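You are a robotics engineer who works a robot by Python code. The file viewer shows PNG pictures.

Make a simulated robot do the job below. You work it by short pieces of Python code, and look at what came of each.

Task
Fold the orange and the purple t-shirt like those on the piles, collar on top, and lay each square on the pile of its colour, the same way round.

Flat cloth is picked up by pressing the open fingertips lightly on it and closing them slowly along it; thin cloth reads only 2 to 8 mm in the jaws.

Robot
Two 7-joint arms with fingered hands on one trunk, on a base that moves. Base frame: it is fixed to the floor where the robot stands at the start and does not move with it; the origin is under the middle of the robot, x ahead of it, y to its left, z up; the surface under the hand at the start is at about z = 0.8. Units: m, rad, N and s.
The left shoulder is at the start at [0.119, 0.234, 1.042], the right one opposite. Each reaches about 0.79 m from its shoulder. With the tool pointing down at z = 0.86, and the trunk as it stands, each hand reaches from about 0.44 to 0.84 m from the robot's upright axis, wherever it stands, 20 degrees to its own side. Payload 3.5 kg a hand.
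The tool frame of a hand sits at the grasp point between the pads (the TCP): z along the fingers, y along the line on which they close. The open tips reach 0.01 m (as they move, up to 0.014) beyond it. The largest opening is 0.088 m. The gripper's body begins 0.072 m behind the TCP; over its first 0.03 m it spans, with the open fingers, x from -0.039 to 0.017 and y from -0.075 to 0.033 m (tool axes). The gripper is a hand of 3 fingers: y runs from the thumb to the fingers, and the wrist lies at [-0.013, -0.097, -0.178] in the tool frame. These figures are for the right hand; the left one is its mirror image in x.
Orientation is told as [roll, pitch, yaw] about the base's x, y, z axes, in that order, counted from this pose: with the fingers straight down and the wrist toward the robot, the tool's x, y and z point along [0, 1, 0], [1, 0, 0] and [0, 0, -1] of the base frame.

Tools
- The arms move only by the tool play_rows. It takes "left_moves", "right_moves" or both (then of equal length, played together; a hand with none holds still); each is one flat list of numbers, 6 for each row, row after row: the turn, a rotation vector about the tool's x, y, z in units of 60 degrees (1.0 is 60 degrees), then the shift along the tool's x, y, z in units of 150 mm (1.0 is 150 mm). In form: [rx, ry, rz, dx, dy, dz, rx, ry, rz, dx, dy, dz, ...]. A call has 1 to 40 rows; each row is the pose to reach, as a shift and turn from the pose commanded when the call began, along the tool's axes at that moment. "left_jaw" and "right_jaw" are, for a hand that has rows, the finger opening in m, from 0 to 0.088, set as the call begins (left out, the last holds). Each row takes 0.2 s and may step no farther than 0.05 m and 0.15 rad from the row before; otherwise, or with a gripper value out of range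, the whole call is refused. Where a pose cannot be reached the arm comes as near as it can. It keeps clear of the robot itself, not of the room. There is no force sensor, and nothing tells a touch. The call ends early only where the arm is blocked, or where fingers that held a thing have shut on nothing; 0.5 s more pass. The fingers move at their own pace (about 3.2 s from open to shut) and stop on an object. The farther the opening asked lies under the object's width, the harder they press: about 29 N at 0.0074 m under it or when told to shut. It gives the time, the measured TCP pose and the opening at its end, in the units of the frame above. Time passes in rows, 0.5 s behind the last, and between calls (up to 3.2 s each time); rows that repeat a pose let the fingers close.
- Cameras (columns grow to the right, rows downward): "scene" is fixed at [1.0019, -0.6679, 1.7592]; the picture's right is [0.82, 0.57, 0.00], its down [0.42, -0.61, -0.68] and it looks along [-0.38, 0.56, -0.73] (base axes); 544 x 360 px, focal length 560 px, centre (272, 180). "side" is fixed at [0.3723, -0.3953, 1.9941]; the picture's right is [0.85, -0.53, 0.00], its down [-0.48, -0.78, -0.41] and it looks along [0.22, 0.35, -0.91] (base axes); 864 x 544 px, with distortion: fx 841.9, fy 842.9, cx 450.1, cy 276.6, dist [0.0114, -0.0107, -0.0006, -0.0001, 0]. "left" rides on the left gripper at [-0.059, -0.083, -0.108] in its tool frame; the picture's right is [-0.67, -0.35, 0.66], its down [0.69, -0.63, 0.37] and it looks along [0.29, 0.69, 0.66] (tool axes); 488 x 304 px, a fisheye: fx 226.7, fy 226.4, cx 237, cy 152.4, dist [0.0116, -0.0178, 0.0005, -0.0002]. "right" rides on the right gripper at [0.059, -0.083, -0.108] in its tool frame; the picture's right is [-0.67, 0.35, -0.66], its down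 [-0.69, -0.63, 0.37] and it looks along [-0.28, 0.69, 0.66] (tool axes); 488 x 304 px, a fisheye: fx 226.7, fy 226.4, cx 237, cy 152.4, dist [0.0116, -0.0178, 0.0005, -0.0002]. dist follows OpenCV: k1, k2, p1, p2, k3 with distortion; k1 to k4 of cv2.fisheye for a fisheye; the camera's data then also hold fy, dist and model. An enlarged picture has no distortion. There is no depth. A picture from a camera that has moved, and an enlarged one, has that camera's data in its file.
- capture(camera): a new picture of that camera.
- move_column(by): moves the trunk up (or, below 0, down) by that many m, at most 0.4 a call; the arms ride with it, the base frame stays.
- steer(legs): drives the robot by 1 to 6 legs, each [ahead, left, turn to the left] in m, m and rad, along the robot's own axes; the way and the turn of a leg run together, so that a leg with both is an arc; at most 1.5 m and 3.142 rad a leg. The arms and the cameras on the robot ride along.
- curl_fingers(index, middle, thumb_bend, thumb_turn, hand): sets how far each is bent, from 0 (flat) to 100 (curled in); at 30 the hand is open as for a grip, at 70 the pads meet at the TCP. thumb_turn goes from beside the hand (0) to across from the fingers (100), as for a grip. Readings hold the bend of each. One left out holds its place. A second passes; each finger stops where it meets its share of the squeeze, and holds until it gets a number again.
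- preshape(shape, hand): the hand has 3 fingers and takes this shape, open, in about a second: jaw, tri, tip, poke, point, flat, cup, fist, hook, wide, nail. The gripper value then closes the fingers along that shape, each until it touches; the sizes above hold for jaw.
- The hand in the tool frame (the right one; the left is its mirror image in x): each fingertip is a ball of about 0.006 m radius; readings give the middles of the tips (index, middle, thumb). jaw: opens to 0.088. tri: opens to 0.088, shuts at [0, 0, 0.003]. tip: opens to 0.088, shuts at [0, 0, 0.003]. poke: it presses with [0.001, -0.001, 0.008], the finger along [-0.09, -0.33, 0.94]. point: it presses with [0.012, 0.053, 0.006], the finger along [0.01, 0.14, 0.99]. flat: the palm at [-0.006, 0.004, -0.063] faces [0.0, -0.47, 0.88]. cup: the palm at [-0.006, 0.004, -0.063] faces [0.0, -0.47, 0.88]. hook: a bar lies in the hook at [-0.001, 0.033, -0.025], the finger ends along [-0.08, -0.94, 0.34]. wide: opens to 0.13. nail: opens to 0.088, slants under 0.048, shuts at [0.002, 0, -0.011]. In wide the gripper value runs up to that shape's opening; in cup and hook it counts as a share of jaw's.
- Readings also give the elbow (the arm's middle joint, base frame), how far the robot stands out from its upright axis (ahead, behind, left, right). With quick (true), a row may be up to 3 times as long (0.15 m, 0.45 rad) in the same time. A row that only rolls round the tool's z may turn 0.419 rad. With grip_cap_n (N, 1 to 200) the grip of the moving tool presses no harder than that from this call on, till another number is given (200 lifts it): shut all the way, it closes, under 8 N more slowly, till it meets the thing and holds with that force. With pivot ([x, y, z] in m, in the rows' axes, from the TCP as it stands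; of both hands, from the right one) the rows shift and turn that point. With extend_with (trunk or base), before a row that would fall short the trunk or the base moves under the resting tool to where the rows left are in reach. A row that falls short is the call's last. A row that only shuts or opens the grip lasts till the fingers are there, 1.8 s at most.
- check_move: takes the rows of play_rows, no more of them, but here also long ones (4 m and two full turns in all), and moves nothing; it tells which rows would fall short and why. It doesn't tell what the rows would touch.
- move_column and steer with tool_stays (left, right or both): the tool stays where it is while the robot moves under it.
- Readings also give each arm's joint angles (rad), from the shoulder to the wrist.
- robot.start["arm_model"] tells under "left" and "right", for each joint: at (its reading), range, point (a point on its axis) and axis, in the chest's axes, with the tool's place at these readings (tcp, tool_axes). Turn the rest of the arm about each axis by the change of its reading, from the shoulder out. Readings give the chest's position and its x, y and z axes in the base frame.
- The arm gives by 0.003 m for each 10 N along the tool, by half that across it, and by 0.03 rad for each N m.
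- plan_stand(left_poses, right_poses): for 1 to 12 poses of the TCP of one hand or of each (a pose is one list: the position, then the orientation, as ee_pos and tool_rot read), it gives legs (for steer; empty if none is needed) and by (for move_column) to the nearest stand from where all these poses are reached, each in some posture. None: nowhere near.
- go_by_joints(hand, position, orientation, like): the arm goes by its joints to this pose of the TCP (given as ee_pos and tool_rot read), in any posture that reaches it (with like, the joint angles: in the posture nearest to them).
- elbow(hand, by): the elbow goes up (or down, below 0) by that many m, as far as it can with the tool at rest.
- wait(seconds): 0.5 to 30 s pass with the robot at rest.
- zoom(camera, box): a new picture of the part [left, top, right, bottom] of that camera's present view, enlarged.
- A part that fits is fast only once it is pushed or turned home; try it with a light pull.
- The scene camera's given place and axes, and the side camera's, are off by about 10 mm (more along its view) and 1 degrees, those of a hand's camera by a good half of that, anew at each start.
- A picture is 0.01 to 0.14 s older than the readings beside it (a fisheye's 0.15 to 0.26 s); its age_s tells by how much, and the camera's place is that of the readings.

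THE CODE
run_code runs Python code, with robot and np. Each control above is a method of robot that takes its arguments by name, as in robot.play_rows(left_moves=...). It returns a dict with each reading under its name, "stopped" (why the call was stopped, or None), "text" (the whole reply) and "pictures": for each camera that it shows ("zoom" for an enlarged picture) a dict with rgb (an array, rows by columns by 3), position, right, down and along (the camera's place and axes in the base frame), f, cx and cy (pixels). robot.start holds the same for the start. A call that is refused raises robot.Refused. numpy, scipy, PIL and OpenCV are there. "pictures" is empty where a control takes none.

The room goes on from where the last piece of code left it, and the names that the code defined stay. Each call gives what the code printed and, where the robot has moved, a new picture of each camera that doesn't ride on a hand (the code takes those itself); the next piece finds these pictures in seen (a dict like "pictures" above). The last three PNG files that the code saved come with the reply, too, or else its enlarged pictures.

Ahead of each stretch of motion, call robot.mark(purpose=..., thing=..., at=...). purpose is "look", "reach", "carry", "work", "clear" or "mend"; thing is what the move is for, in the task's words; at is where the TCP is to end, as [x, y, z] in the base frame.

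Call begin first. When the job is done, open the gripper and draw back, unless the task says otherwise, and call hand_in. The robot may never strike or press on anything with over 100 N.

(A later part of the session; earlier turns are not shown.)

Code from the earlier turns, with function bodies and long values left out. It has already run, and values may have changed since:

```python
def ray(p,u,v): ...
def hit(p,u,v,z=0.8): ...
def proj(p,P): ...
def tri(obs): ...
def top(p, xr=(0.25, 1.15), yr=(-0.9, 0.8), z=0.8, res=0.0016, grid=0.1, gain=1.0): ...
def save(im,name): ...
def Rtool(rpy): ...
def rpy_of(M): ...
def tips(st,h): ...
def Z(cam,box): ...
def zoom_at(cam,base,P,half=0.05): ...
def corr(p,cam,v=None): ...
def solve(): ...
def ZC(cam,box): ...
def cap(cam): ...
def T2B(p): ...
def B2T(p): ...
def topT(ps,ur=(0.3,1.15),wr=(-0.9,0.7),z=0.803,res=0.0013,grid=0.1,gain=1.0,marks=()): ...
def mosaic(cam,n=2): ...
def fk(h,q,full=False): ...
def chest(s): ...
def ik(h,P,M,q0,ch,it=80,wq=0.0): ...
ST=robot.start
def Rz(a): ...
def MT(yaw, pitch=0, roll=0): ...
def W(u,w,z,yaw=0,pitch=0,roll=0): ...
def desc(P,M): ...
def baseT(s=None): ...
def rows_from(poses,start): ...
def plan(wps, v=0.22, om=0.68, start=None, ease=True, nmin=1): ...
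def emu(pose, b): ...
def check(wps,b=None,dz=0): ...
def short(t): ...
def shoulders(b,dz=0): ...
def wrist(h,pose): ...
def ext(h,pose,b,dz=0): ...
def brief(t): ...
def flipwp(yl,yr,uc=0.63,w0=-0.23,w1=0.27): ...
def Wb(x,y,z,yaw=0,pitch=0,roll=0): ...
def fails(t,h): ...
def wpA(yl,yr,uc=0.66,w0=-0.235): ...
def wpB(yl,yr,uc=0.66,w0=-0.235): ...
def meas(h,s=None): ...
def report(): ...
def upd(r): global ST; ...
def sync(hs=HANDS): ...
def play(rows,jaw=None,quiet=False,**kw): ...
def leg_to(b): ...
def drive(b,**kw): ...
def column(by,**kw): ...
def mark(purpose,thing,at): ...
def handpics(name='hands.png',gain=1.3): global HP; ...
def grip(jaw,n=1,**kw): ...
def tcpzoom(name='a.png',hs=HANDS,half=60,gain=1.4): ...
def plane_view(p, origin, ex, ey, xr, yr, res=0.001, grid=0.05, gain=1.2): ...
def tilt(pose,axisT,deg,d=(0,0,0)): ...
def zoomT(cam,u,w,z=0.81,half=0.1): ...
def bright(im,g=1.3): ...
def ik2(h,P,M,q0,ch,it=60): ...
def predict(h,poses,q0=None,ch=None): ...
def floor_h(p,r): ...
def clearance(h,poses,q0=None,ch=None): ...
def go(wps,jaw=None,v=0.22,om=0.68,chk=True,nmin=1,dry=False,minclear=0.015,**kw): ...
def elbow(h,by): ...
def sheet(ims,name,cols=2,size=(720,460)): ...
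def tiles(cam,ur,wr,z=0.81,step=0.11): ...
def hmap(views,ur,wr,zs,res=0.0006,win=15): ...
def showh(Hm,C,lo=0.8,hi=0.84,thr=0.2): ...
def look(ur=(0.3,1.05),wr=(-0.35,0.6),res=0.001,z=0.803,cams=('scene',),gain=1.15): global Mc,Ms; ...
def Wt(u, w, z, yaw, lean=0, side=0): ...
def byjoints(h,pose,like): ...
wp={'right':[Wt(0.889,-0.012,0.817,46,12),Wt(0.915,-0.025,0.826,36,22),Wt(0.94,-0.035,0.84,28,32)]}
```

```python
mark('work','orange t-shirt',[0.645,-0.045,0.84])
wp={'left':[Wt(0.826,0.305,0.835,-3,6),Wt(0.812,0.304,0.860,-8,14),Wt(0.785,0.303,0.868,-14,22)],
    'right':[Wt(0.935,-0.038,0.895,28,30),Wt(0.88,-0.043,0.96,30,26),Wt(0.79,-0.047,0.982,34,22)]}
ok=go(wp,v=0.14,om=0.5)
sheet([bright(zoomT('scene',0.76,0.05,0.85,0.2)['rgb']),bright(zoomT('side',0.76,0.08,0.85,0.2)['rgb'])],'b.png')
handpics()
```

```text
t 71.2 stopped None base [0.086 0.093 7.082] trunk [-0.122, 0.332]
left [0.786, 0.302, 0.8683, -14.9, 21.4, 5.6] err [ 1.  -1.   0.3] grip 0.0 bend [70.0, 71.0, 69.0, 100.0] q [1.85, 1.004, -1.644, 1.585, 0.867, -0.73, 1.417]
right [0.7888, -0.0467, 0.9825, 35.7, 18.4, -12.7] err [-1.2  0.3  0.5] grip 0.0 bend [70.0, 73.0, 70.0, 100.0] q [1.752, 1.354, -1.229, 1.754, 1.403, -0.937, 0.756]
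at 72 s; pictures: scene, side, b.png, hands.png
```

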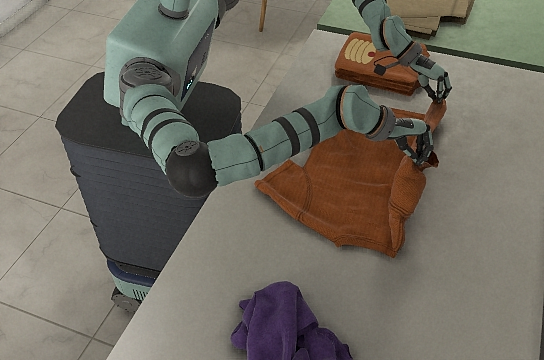

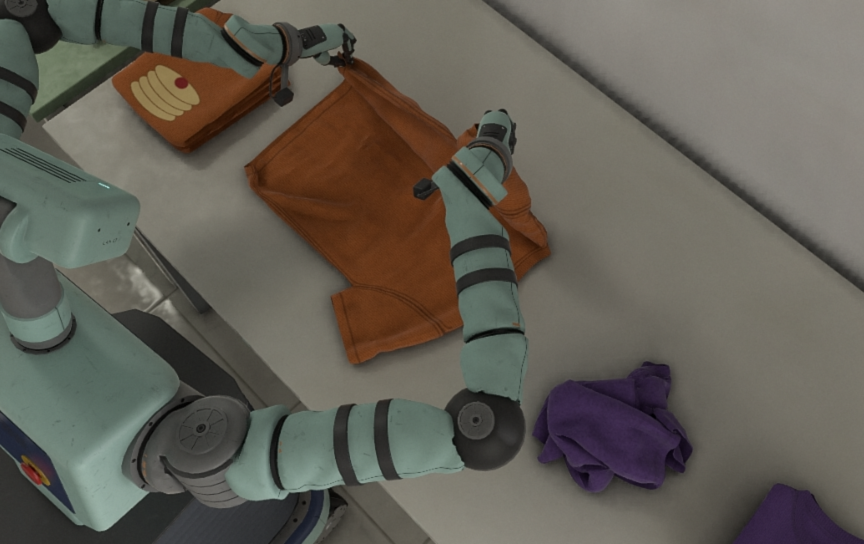

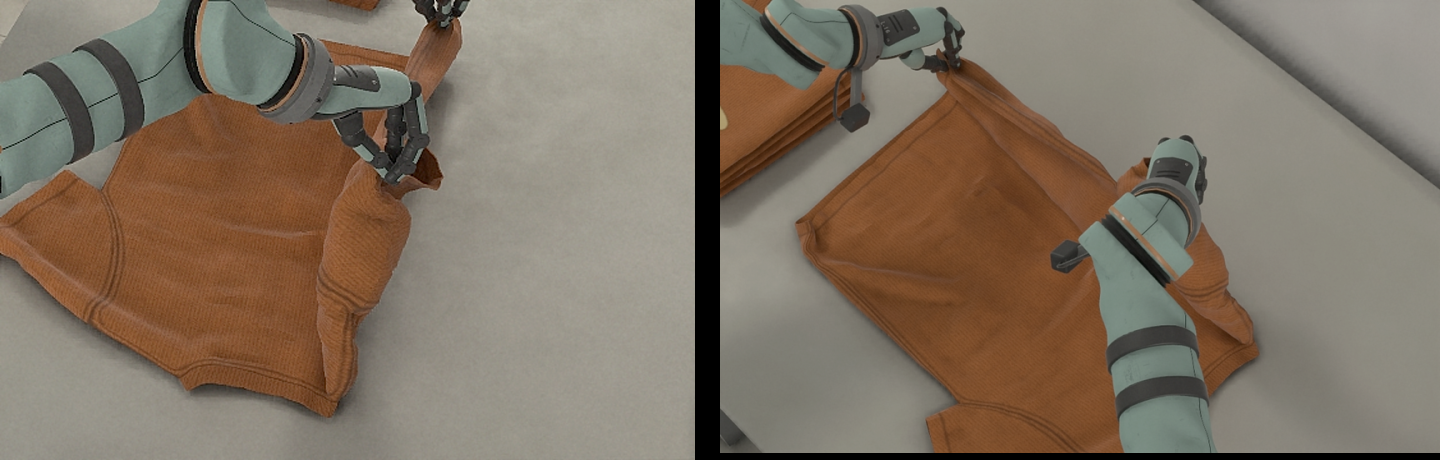

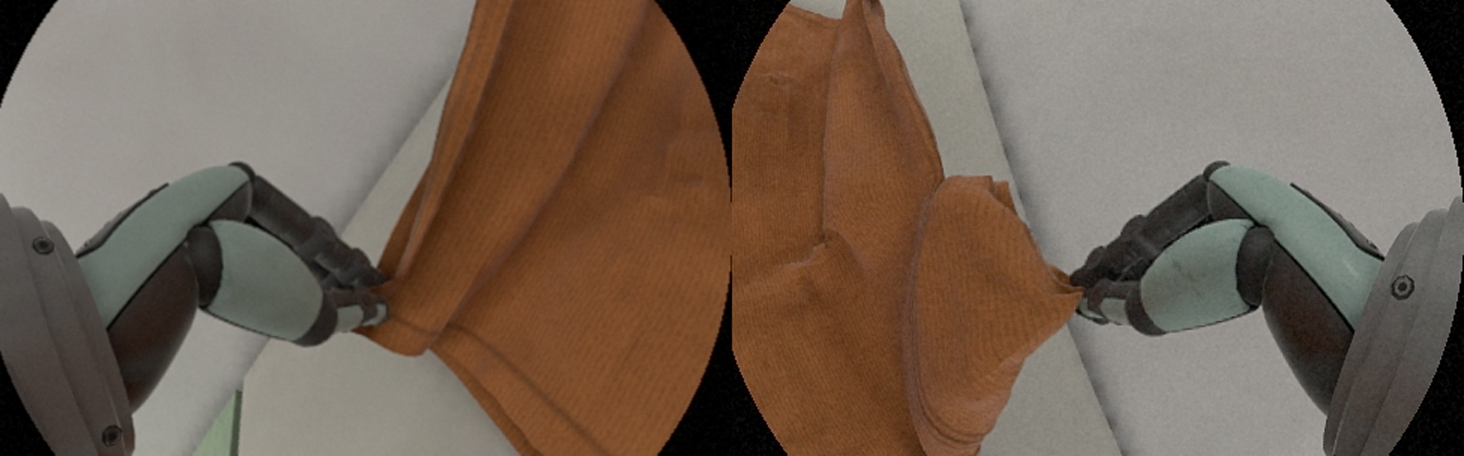

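```python
look((0.40,0.98),(-0.25,0.42),0.0008,cams=('scene','side'))
```

```text
at 72 s; pictures: t_side.png, t_scene.png
```

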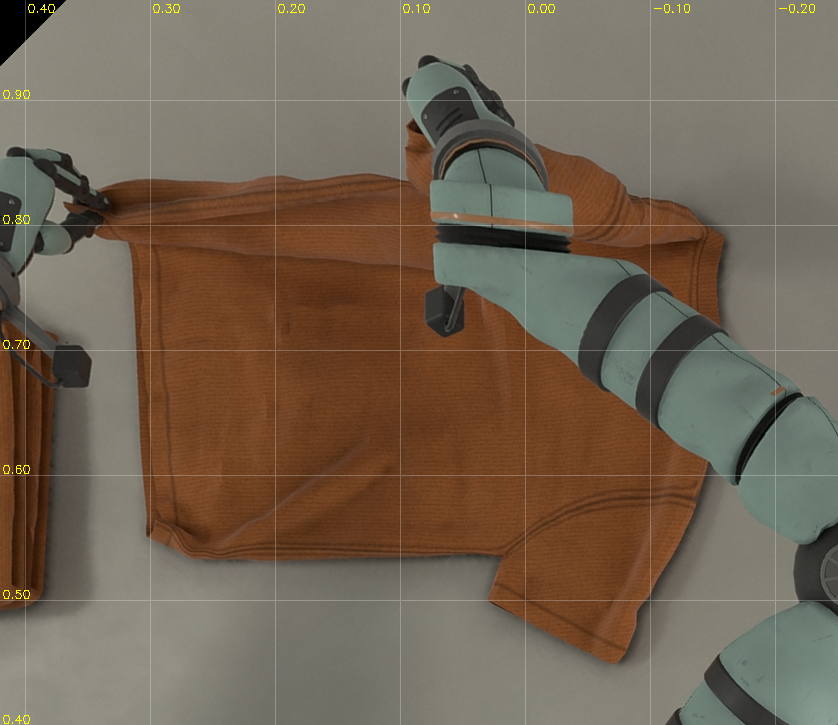

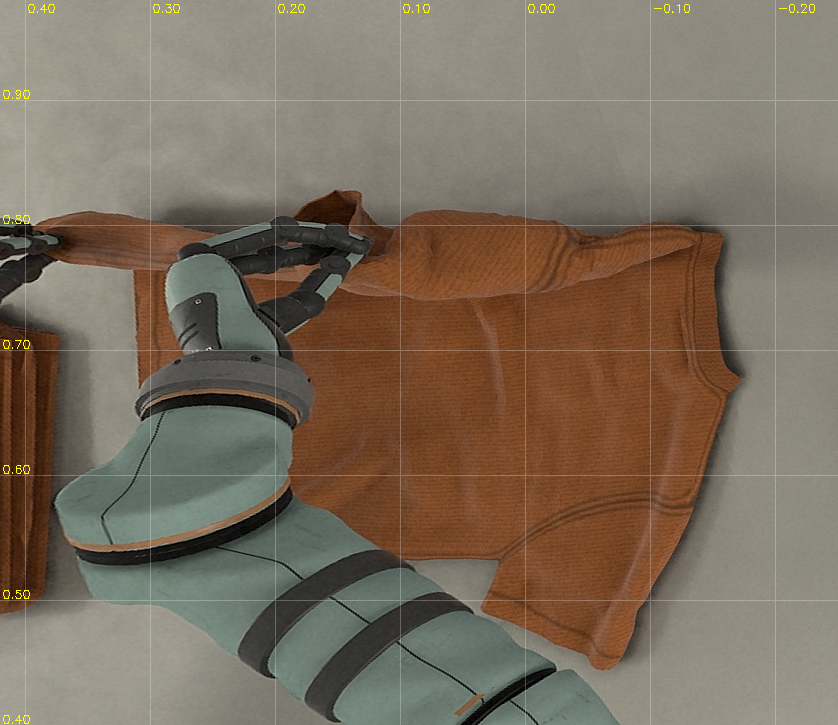

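```python
mark('work','orange t-shirt',[0.678,-0.05,0.84])
wp={'left':[Wt(0.782,0.303,0.855,-16,27),Wt(0.775,0.303,0.843,-18,33),Wt(0.766,0.303,0.834,-20,38)],
    'right':[Wt(0.768,-0.05,0.938,35,27),Wt(0.725,-0.052,0.885,36,33),Wt(0.678,-0.052,0.843,38,38)]}
ok=go(wp,v=0.11,om=0.5)
look((0.40,0.98),(-0.25,0.42),0.0008,cams=('scene','side'),z=0.812)
handpics()
```

```text
t 74.2 stopped None base [0.086 0.093 7.082] trunk [-0.122, 0.332]
left [0.7664, 0.3022, 0.8337, -24.8, 35.2, 15.0] err [ 0.4 -0.8 -0.3] grip 0.0 bend [70.0, 71.0, 69.0, 100.0] q [1.529, 1.045, -1.447, 1.744, 0.176, -0.789, 1.691]
right [0.6766, -0.0512, 0.8429, 44.8, 29.2, -26.0] err [-1.4  0.8 -0.1] grip 0.0 bend [70.0, 73.0, 70.0, 100.0] q [1.129, 1.459, -1.122, 2.313, 0.258, -0.99, 1.454]
at 74 s; pictures: scene, side, t_side.png, t_scene.png, hands.png
```

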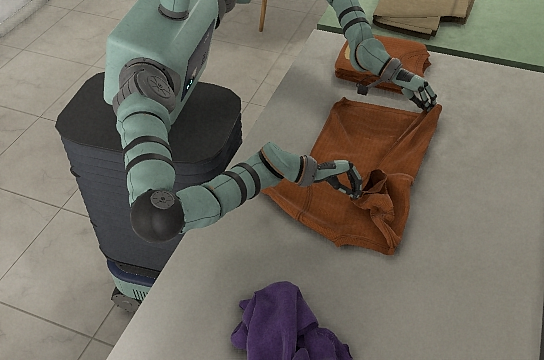

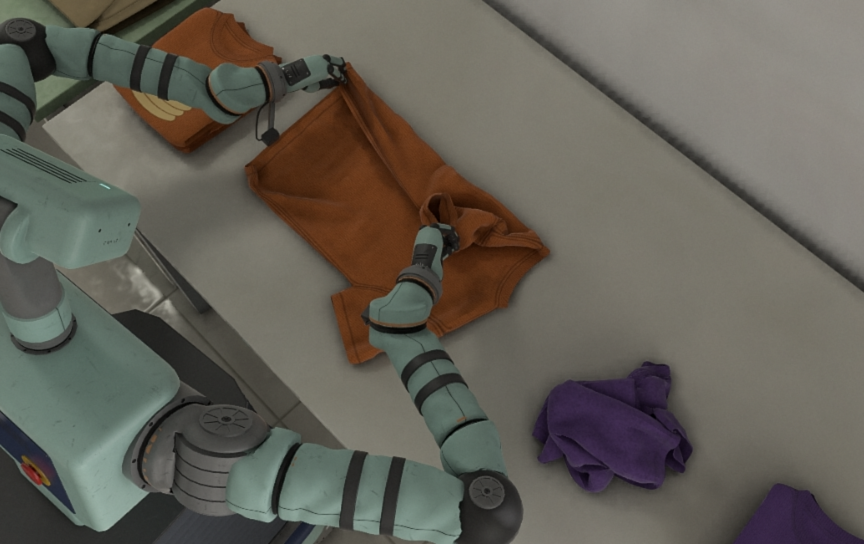

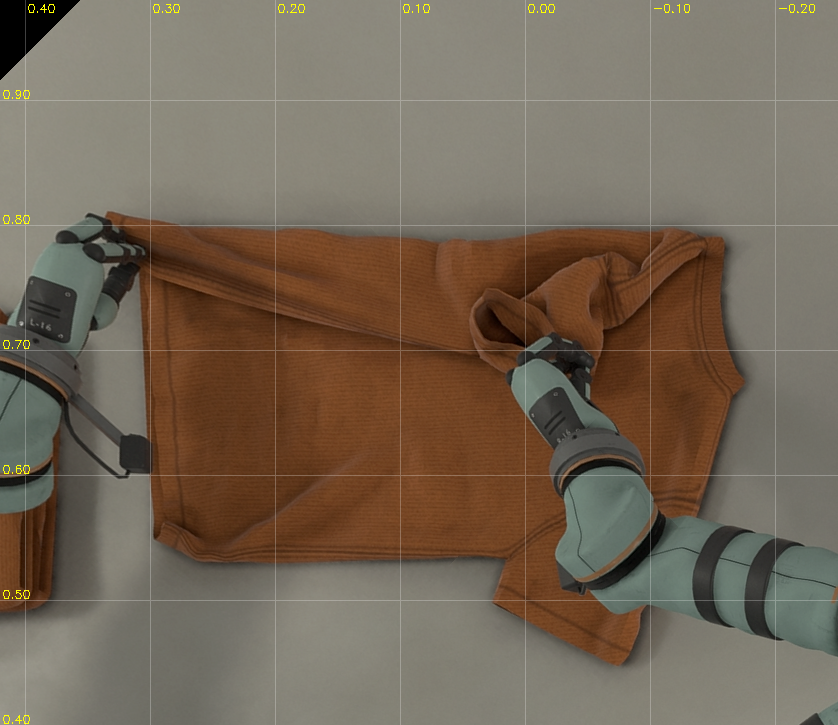

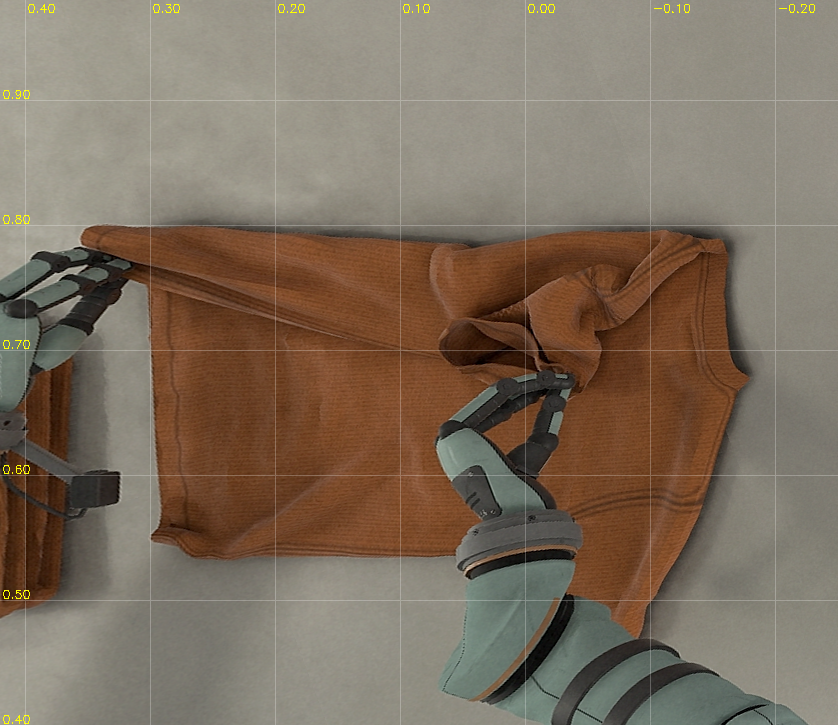

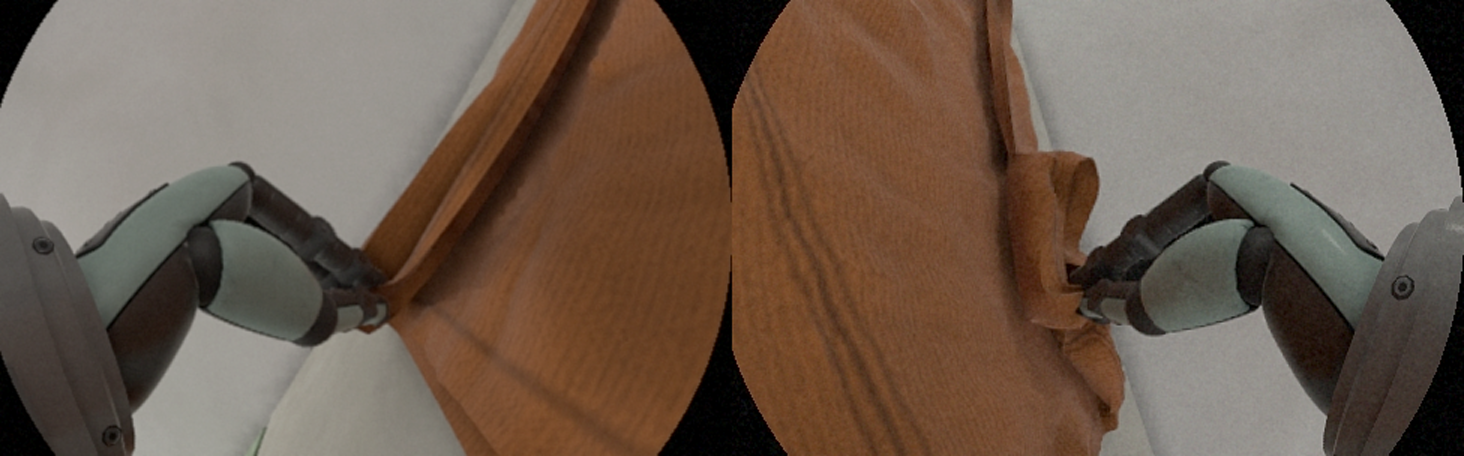

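```python
sheet([bright(zoomT('scene',0.74,-0.05,0.82,0.1)['rgb']),bright(zoomT('side',0.74,-0.05,0.82,0.1)['rgb']),bright(zoomT('scene',0.77,0.28,0.82,0.07)['rgb']),bright(zoomT('side',0.77,0.28,0.82,0.07)['rgb'])],'b.png',2,(760,490))
```

```text
at 74 s; pictures: b.png
```

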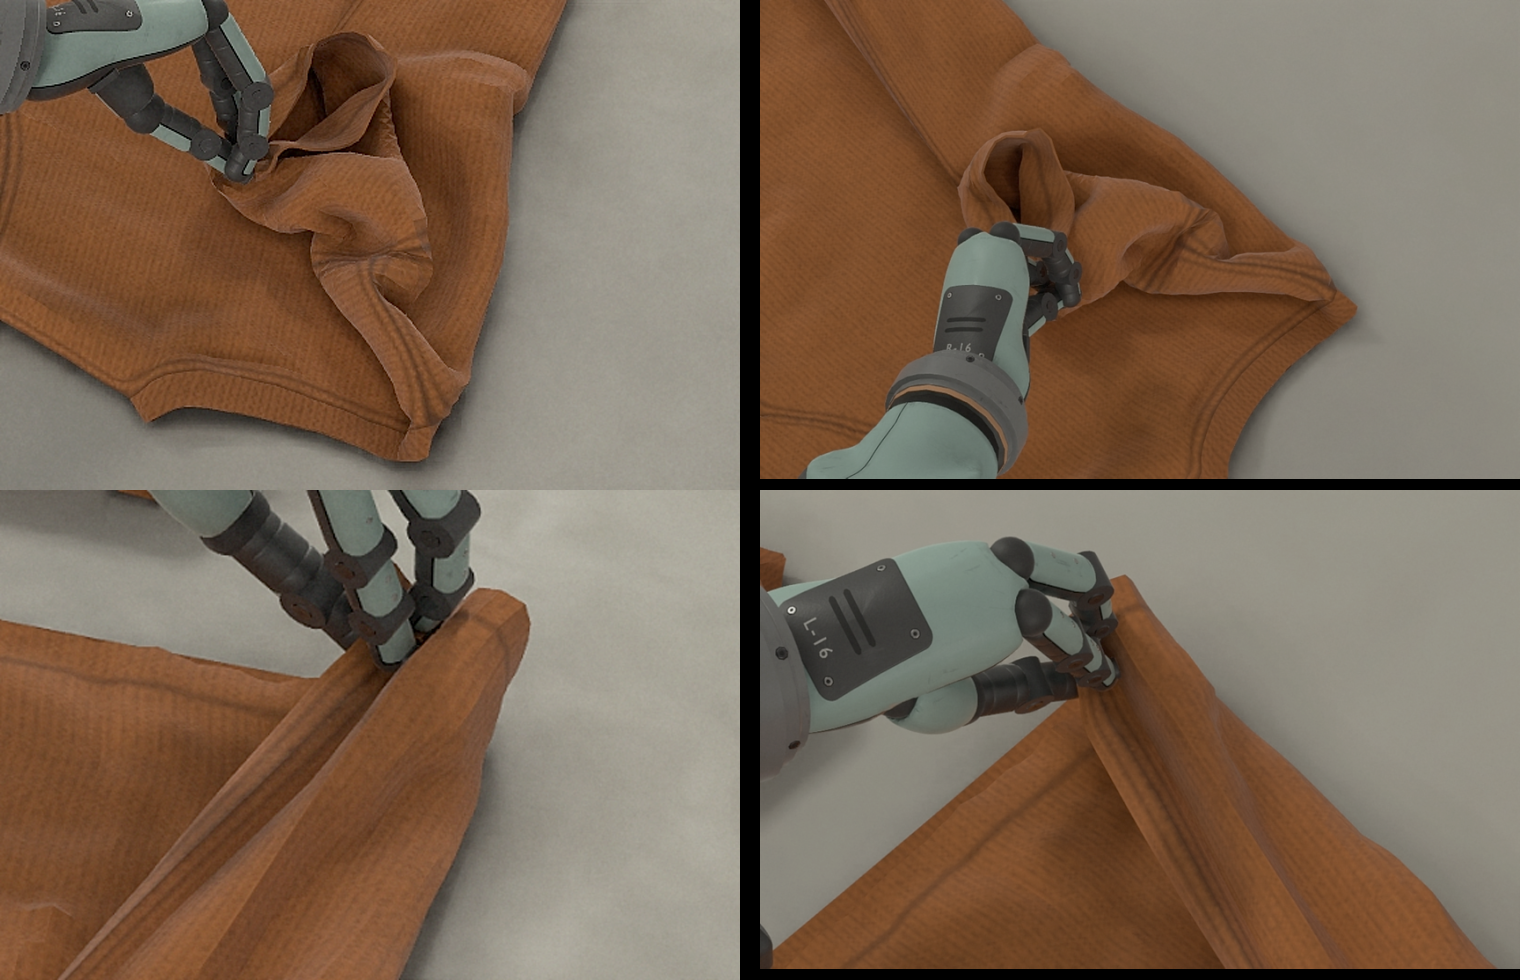

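```python
mark('mend','orange t-shirt',[0.915,-0.045,0.875])
wp={'right':[Wt(0.705,-0.052,0.915,36,30),Wt(0.79,-0.05,0.96,34,22),Wt(0.875,-0.047,0.935,30,22),Wt(0.925,-0.043,0.875,28,26)]}
ok=go(wp,v=0.16,om=0.5)
look((0.40,1.0),(-0.25,0.42),0.0008,cams=('scene',),z=0.805)
sheet([bright(zoomT('scene',0.82,-0.05,0.83,0.12)['rgb']),bright(zoomT('right',0.82,-0.05,0.83,0.1)['rgb'])],'b.png',2,(760,490))
```

```text
t 77.1 stopped None base [0.086 0.093 7.082] trunk [-0.122, 0.332]
left [0.7665, 0.3025, 0.834, -24.8, 35.3, 15.0] err [ 0.5 -0.5  0. ] grip 0.0 bend [69.0, 71.0, 69.0, 100.0] q [1.527, 1.045, -1.445, 1.745, 0.175, -0.791, 1.693]
right [0.9244, -0.0431, 0.8758, 30.7, 22.8, -13.1] err [-0.6 -0.1  0.8] grip 0.0 bend [70.0, 73.0, 70.0, 100.0] q [1.604, 0.937, -1.243, 1.065, 1.211, -0.576, 0.487]
at 77 s; pictures: scene, side, t_scene.png, b.png
```

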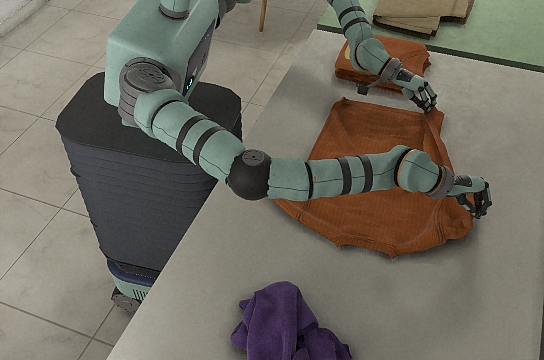

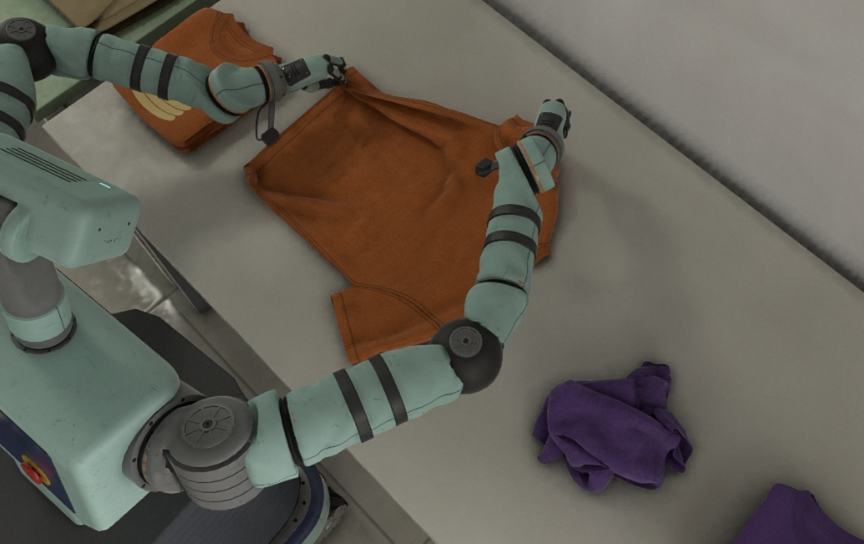

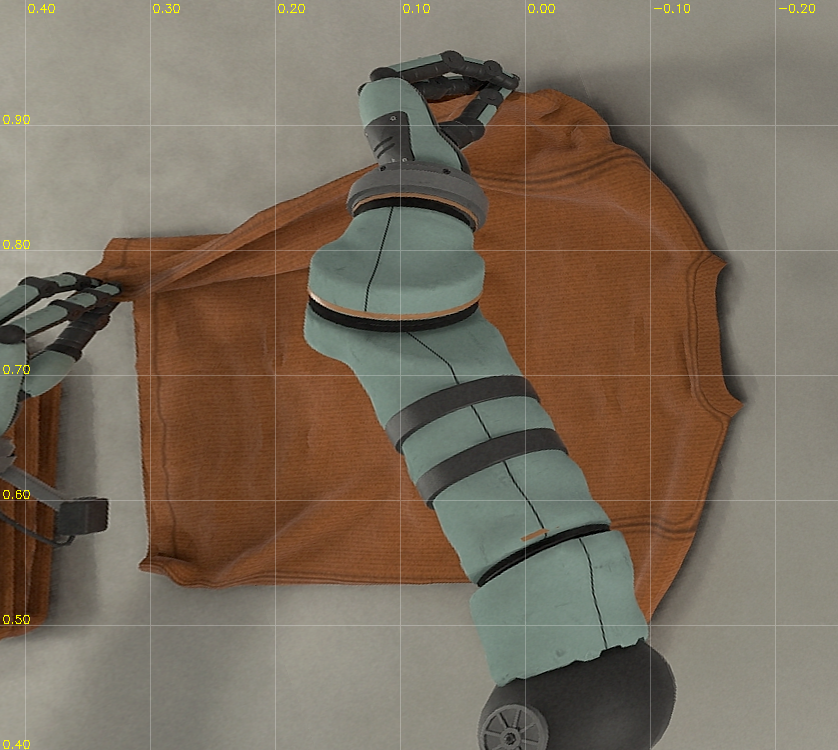

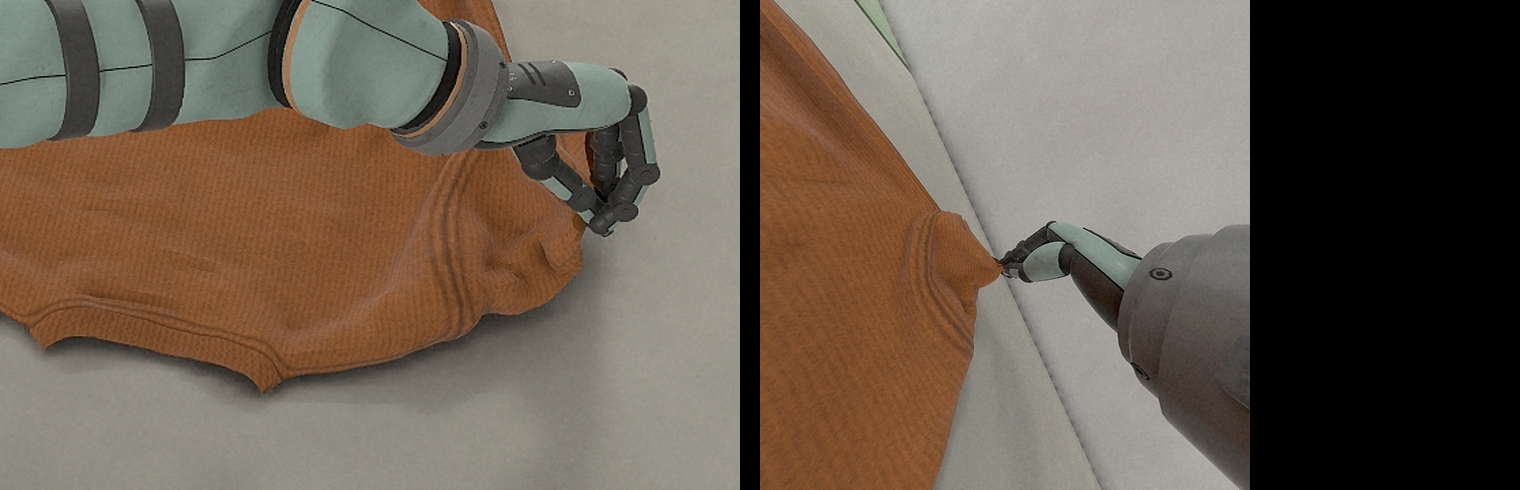

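```python
mark('work','orange t-shirt',[0.70,-0.045,0.865])
wp={'right':[Wt(0.88,-0.04,0.895,30,24),Wt(0.79,-0.04,0.895,33,26),Wt(0.705,-0.042,0.868,36,33)]}
ok=go(wp,v=0.12,om=0.5)
look((0.45,0.95),(-0.25,0.42),0.0008,cams=('scene','side'),z=0.812)
sheet([bright(zoomT('scene',0.76,-0.05,0.82,0.1)['rgb']),bright(zoomT('side',0.76,-0.05,0.82,0.1)['rgb'])],'b.png',2,(760,490))
```

```text
t 80.1 stopped None base [0.086 0.093 7.082] trunk [-0.122, 0.332]
left [0.7665, 0.3025, 0.8338, -24.8, 35.2, 15.0] err [ 0.5 -0.5 -0.2] grip 0.0 bend [70.0, 71.0, 69.0, 100.0] q [1.527, 1.044, -1.447, 1.74, 0.175, -0.787, 1.691]
right [0.7045, -0.0413, 0.868, 40.7, 26.3, -20.7] err [-0.5  0.7  0. ] grip 0.0 bend [70.0, 73.0, 70.0, 100.0] q [1.265, 1.422, -1.101, 2.213, 0.557, -0.965, 1.318]
at 81 s; pictures: scene, side, t_side.png, t_scene.png, b.png
```

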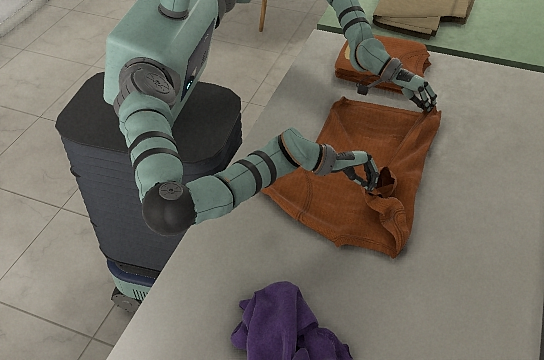

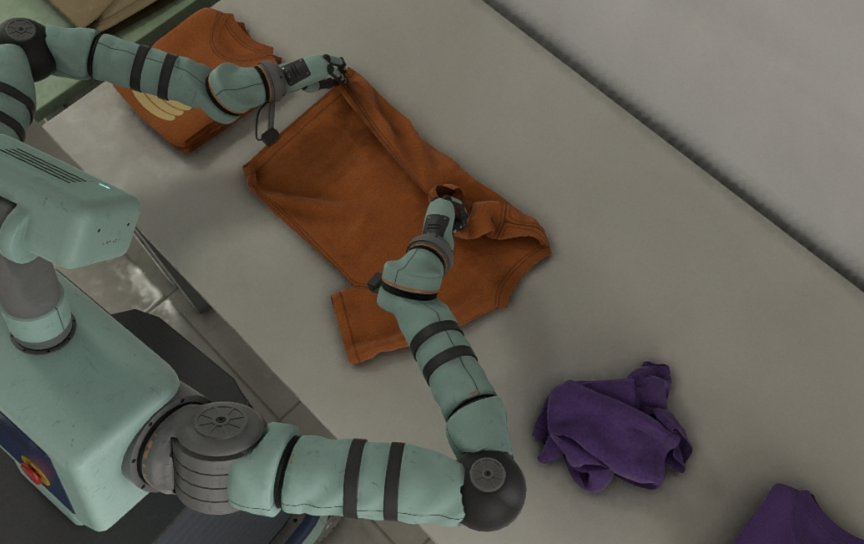

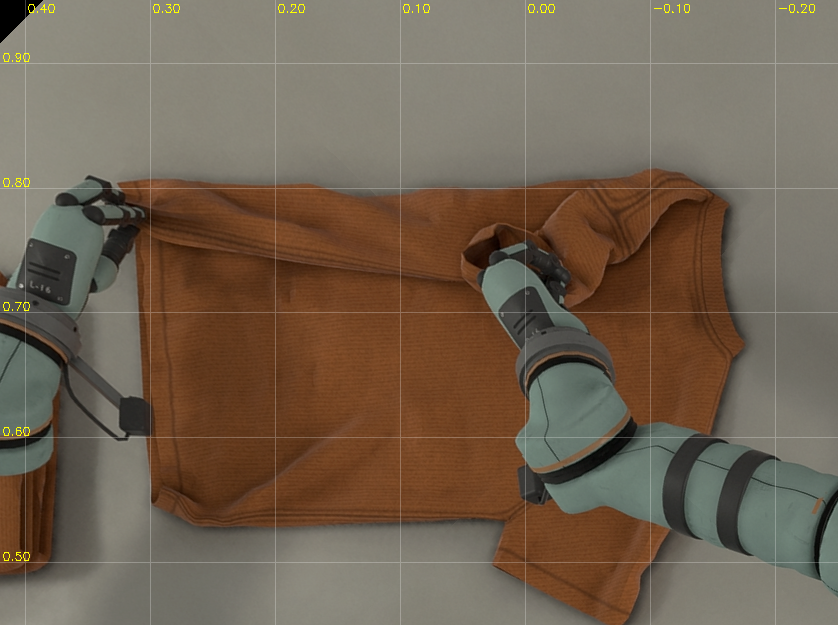

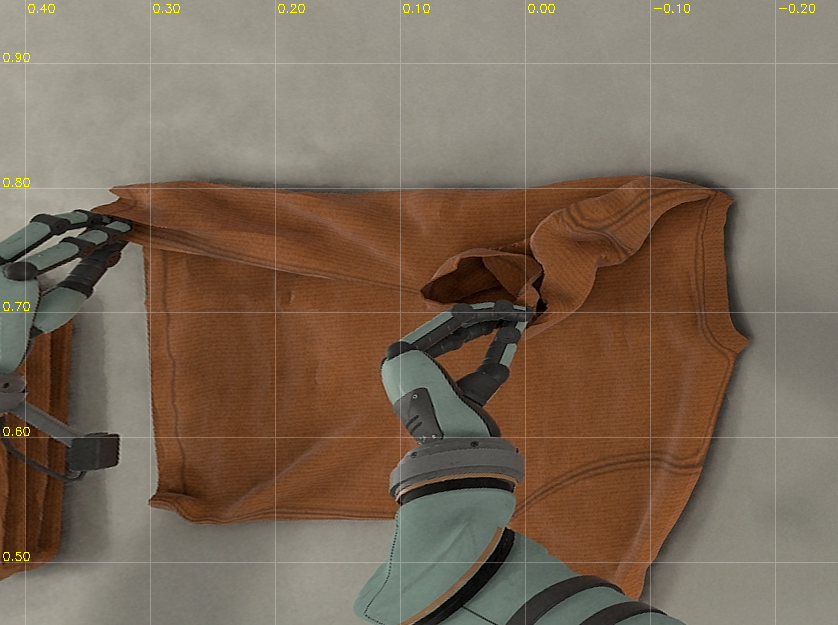

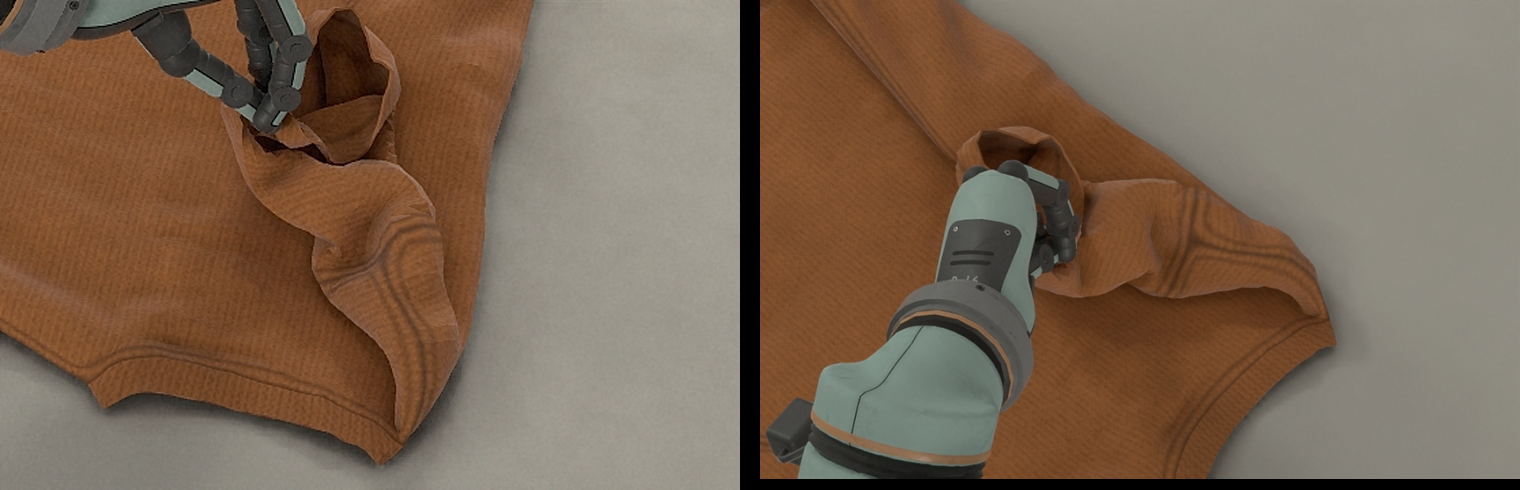

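```python
mark('work','orange t-shirt',[0.66,-0.035,0.835])
wp={'left':[Wt(0.758,0.305,0.83,-21,37),Wt(0.752,0.306,0.827,-22,37)],'right':[Wt(0.682,-0.038,0.848,38,36),Wt(0.66,-0.035,0.833,41,38)]}
ok=go(wp,v=0.06,om=0.5,minclear=0.008)
look((0.45,0.95),(-0.25,0.42),0.0008,cams=('scene','side'),z=0.812)
sheet([bright(zoomT('scene',0.74,-0.05,0.82,0.1)['rgb']),bright(zoomT('side',0.74,-0.05,0.82,0.1)['rgb'])],'b.png',2,(760,490))
```

```text
t 82.9 stopped None base [0.086 0.093 7.082] trunk [-0.122, 0.332]
left [0.7522, 0.3053, 0.8264, -26.9, 33.6, 15.6] err [ 0.2 -0.7 -0.6] grip 0.0 bend [70.0, 71.0, 69.0, 100.0] q [1.52, 1.079, -1.461, 1.785, 0.176, -0.766, 1.663]
right [0.6586, -0.0338, 0.8331, 47.8, 27.7, -27.3] err [-1.4  1.2  0.1] grip 0.0 bend [70.0, 73.0, 70.0, 100.0] q [1.084, 1.405, -1.096, 2.351, 0.274, -1.047, 1.393]
at 83 s; pictures: scene, side, t_side.png, t_scene.png, b.png
```

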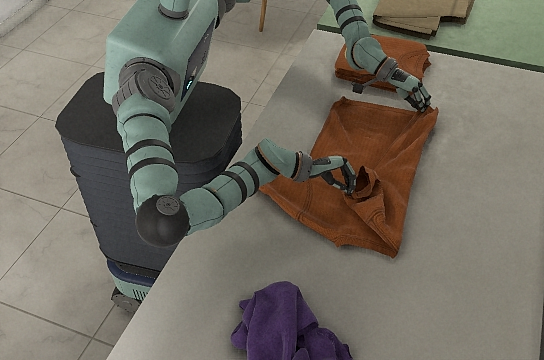

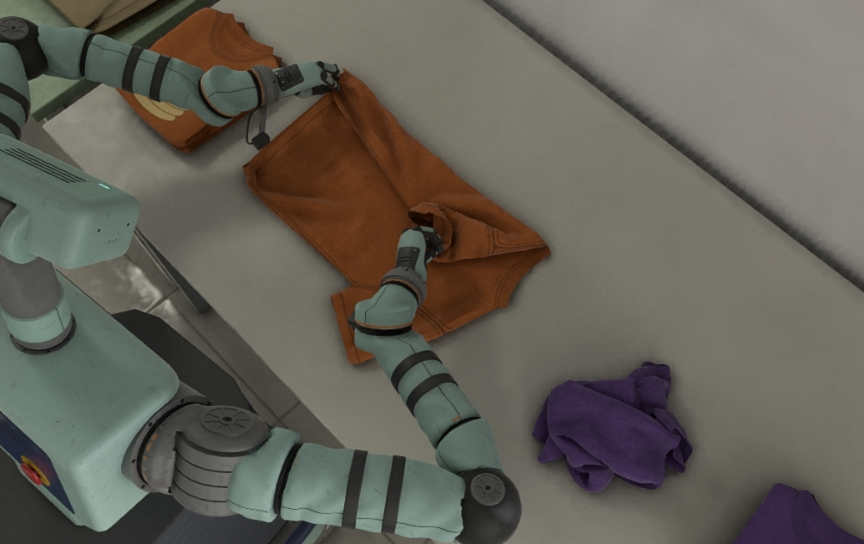

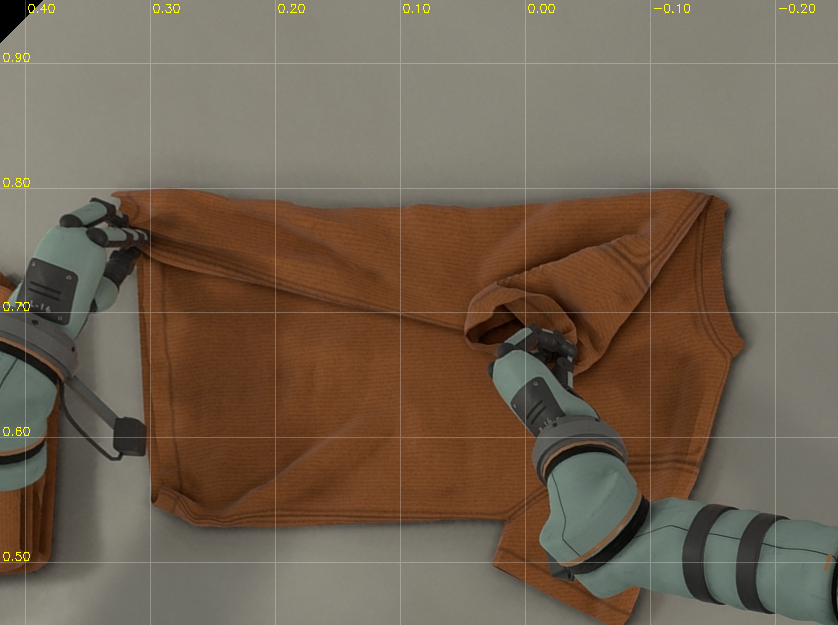

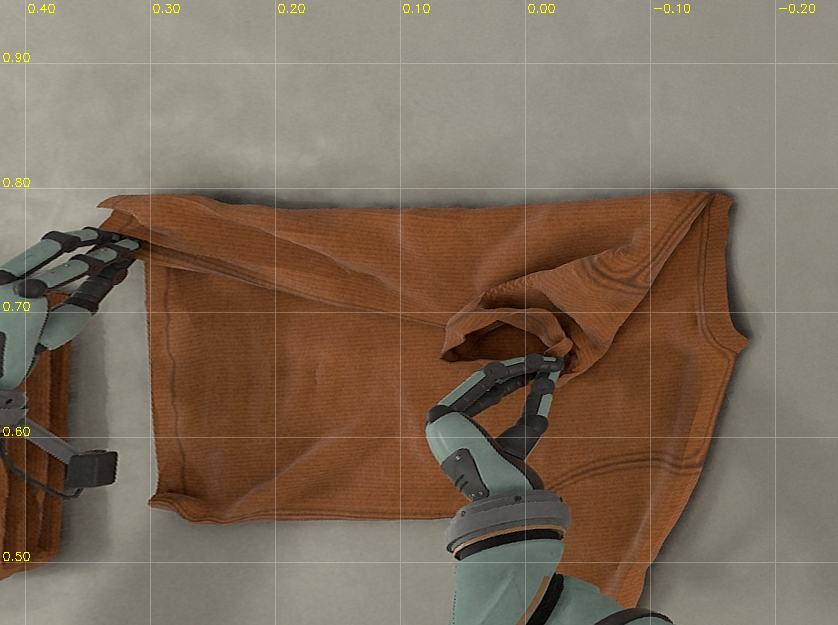

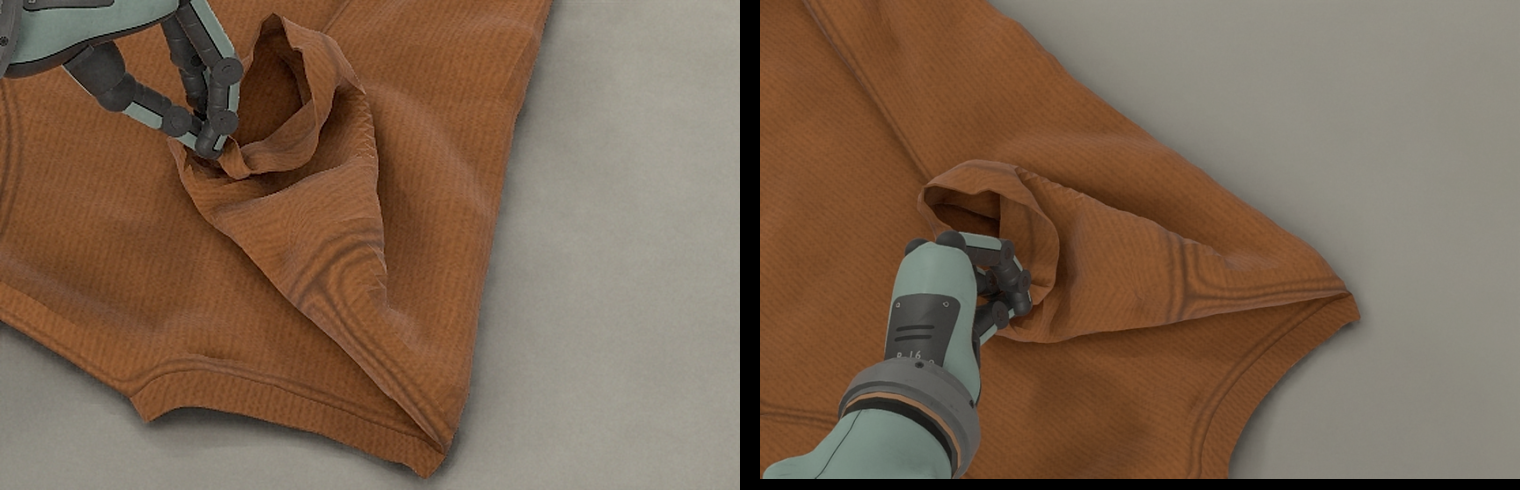

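```python
mark('clear','orange t-shirt',[0.70,0.30,0.90])
grip({'left':0.028,'right':0.028})
wp={'left':[Wt(0.728,0.308,0.845,-22,35),Wt(0.70,0.28,0.91,-30,20)],'right':[Wt(0.645,-0.04,0.853,43,34),Wt(0.66,-0.10,0.92,55,15)]}
ok=go(wp,v=[0.08,0.18],minclear=0.008)
look((0.45,0.95),(-0.25,0.42),0.0008,cams=('scene','side'),z=0.812)
sheet([bright(zoomT('scene',0.74,-0.05,0.82,0.1)['rgb']),bright(zoomT('side',0.74,-0.05,0.82,0.1)['rgb']),bright(zoomT('right',0.74,-0.03,0.82,0.09)['rgb']),bright(zoomT('scene',0.76,0.25,0.82,0.08)['rgb'])],'b.png',2,(760,490))
```

```text
t 84.4 stopped None base [0.086 0.093 7.082] trunk [-0.122, 0.332]
left [0.7523, 0.3055, 0.8264, -26.9, 33.6, 15.6] err [ 0.3 -0.5 -0.6] grip 0.0304 bend [57.0, 57.0, 56.0, 100.0] q [1.52, 1.079, -1.461, 1.785, 0.176, -0.766, 1.665]
right [0.6587, -0.034, 0.8332, 47.8, 27.7, -27.2] err [-1.3  1.   0.2] grip 0.0275 bend [57.0, 57.0, 57.0, 100.0] q [1.084, 1.405, -1.096, 2.351, 0.276, -1.045, 1.391]
t 86.8 stopped None base [0.086 0.093 7.082] trunk [-0.122, 0.332]
left [0.7003, 0.279, 0.9099, -31.5, 17.4, 10.3] err [ 0.3 -1.  -0.1] grip 0.0304 bend [58.0, 57.0, 56.0, 100.0] q [2.04, 1.194, -1.742, 1.923, 1.04, -0.682, 1.176]
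right [0.6585, -0.0995, 0.9196, 55.7, 8.8, -12.4] err [-1.5  0.5 -0.4] grip 0.0272 bend [57.0, 57.0, 57.0, 100.0] q [1.578, 1.735, -1.229, 2.126, 1.784, -0.742, 0.157]
at 87 s; pictures: scene, side, t_side.png, t_scene.png, b.png
```

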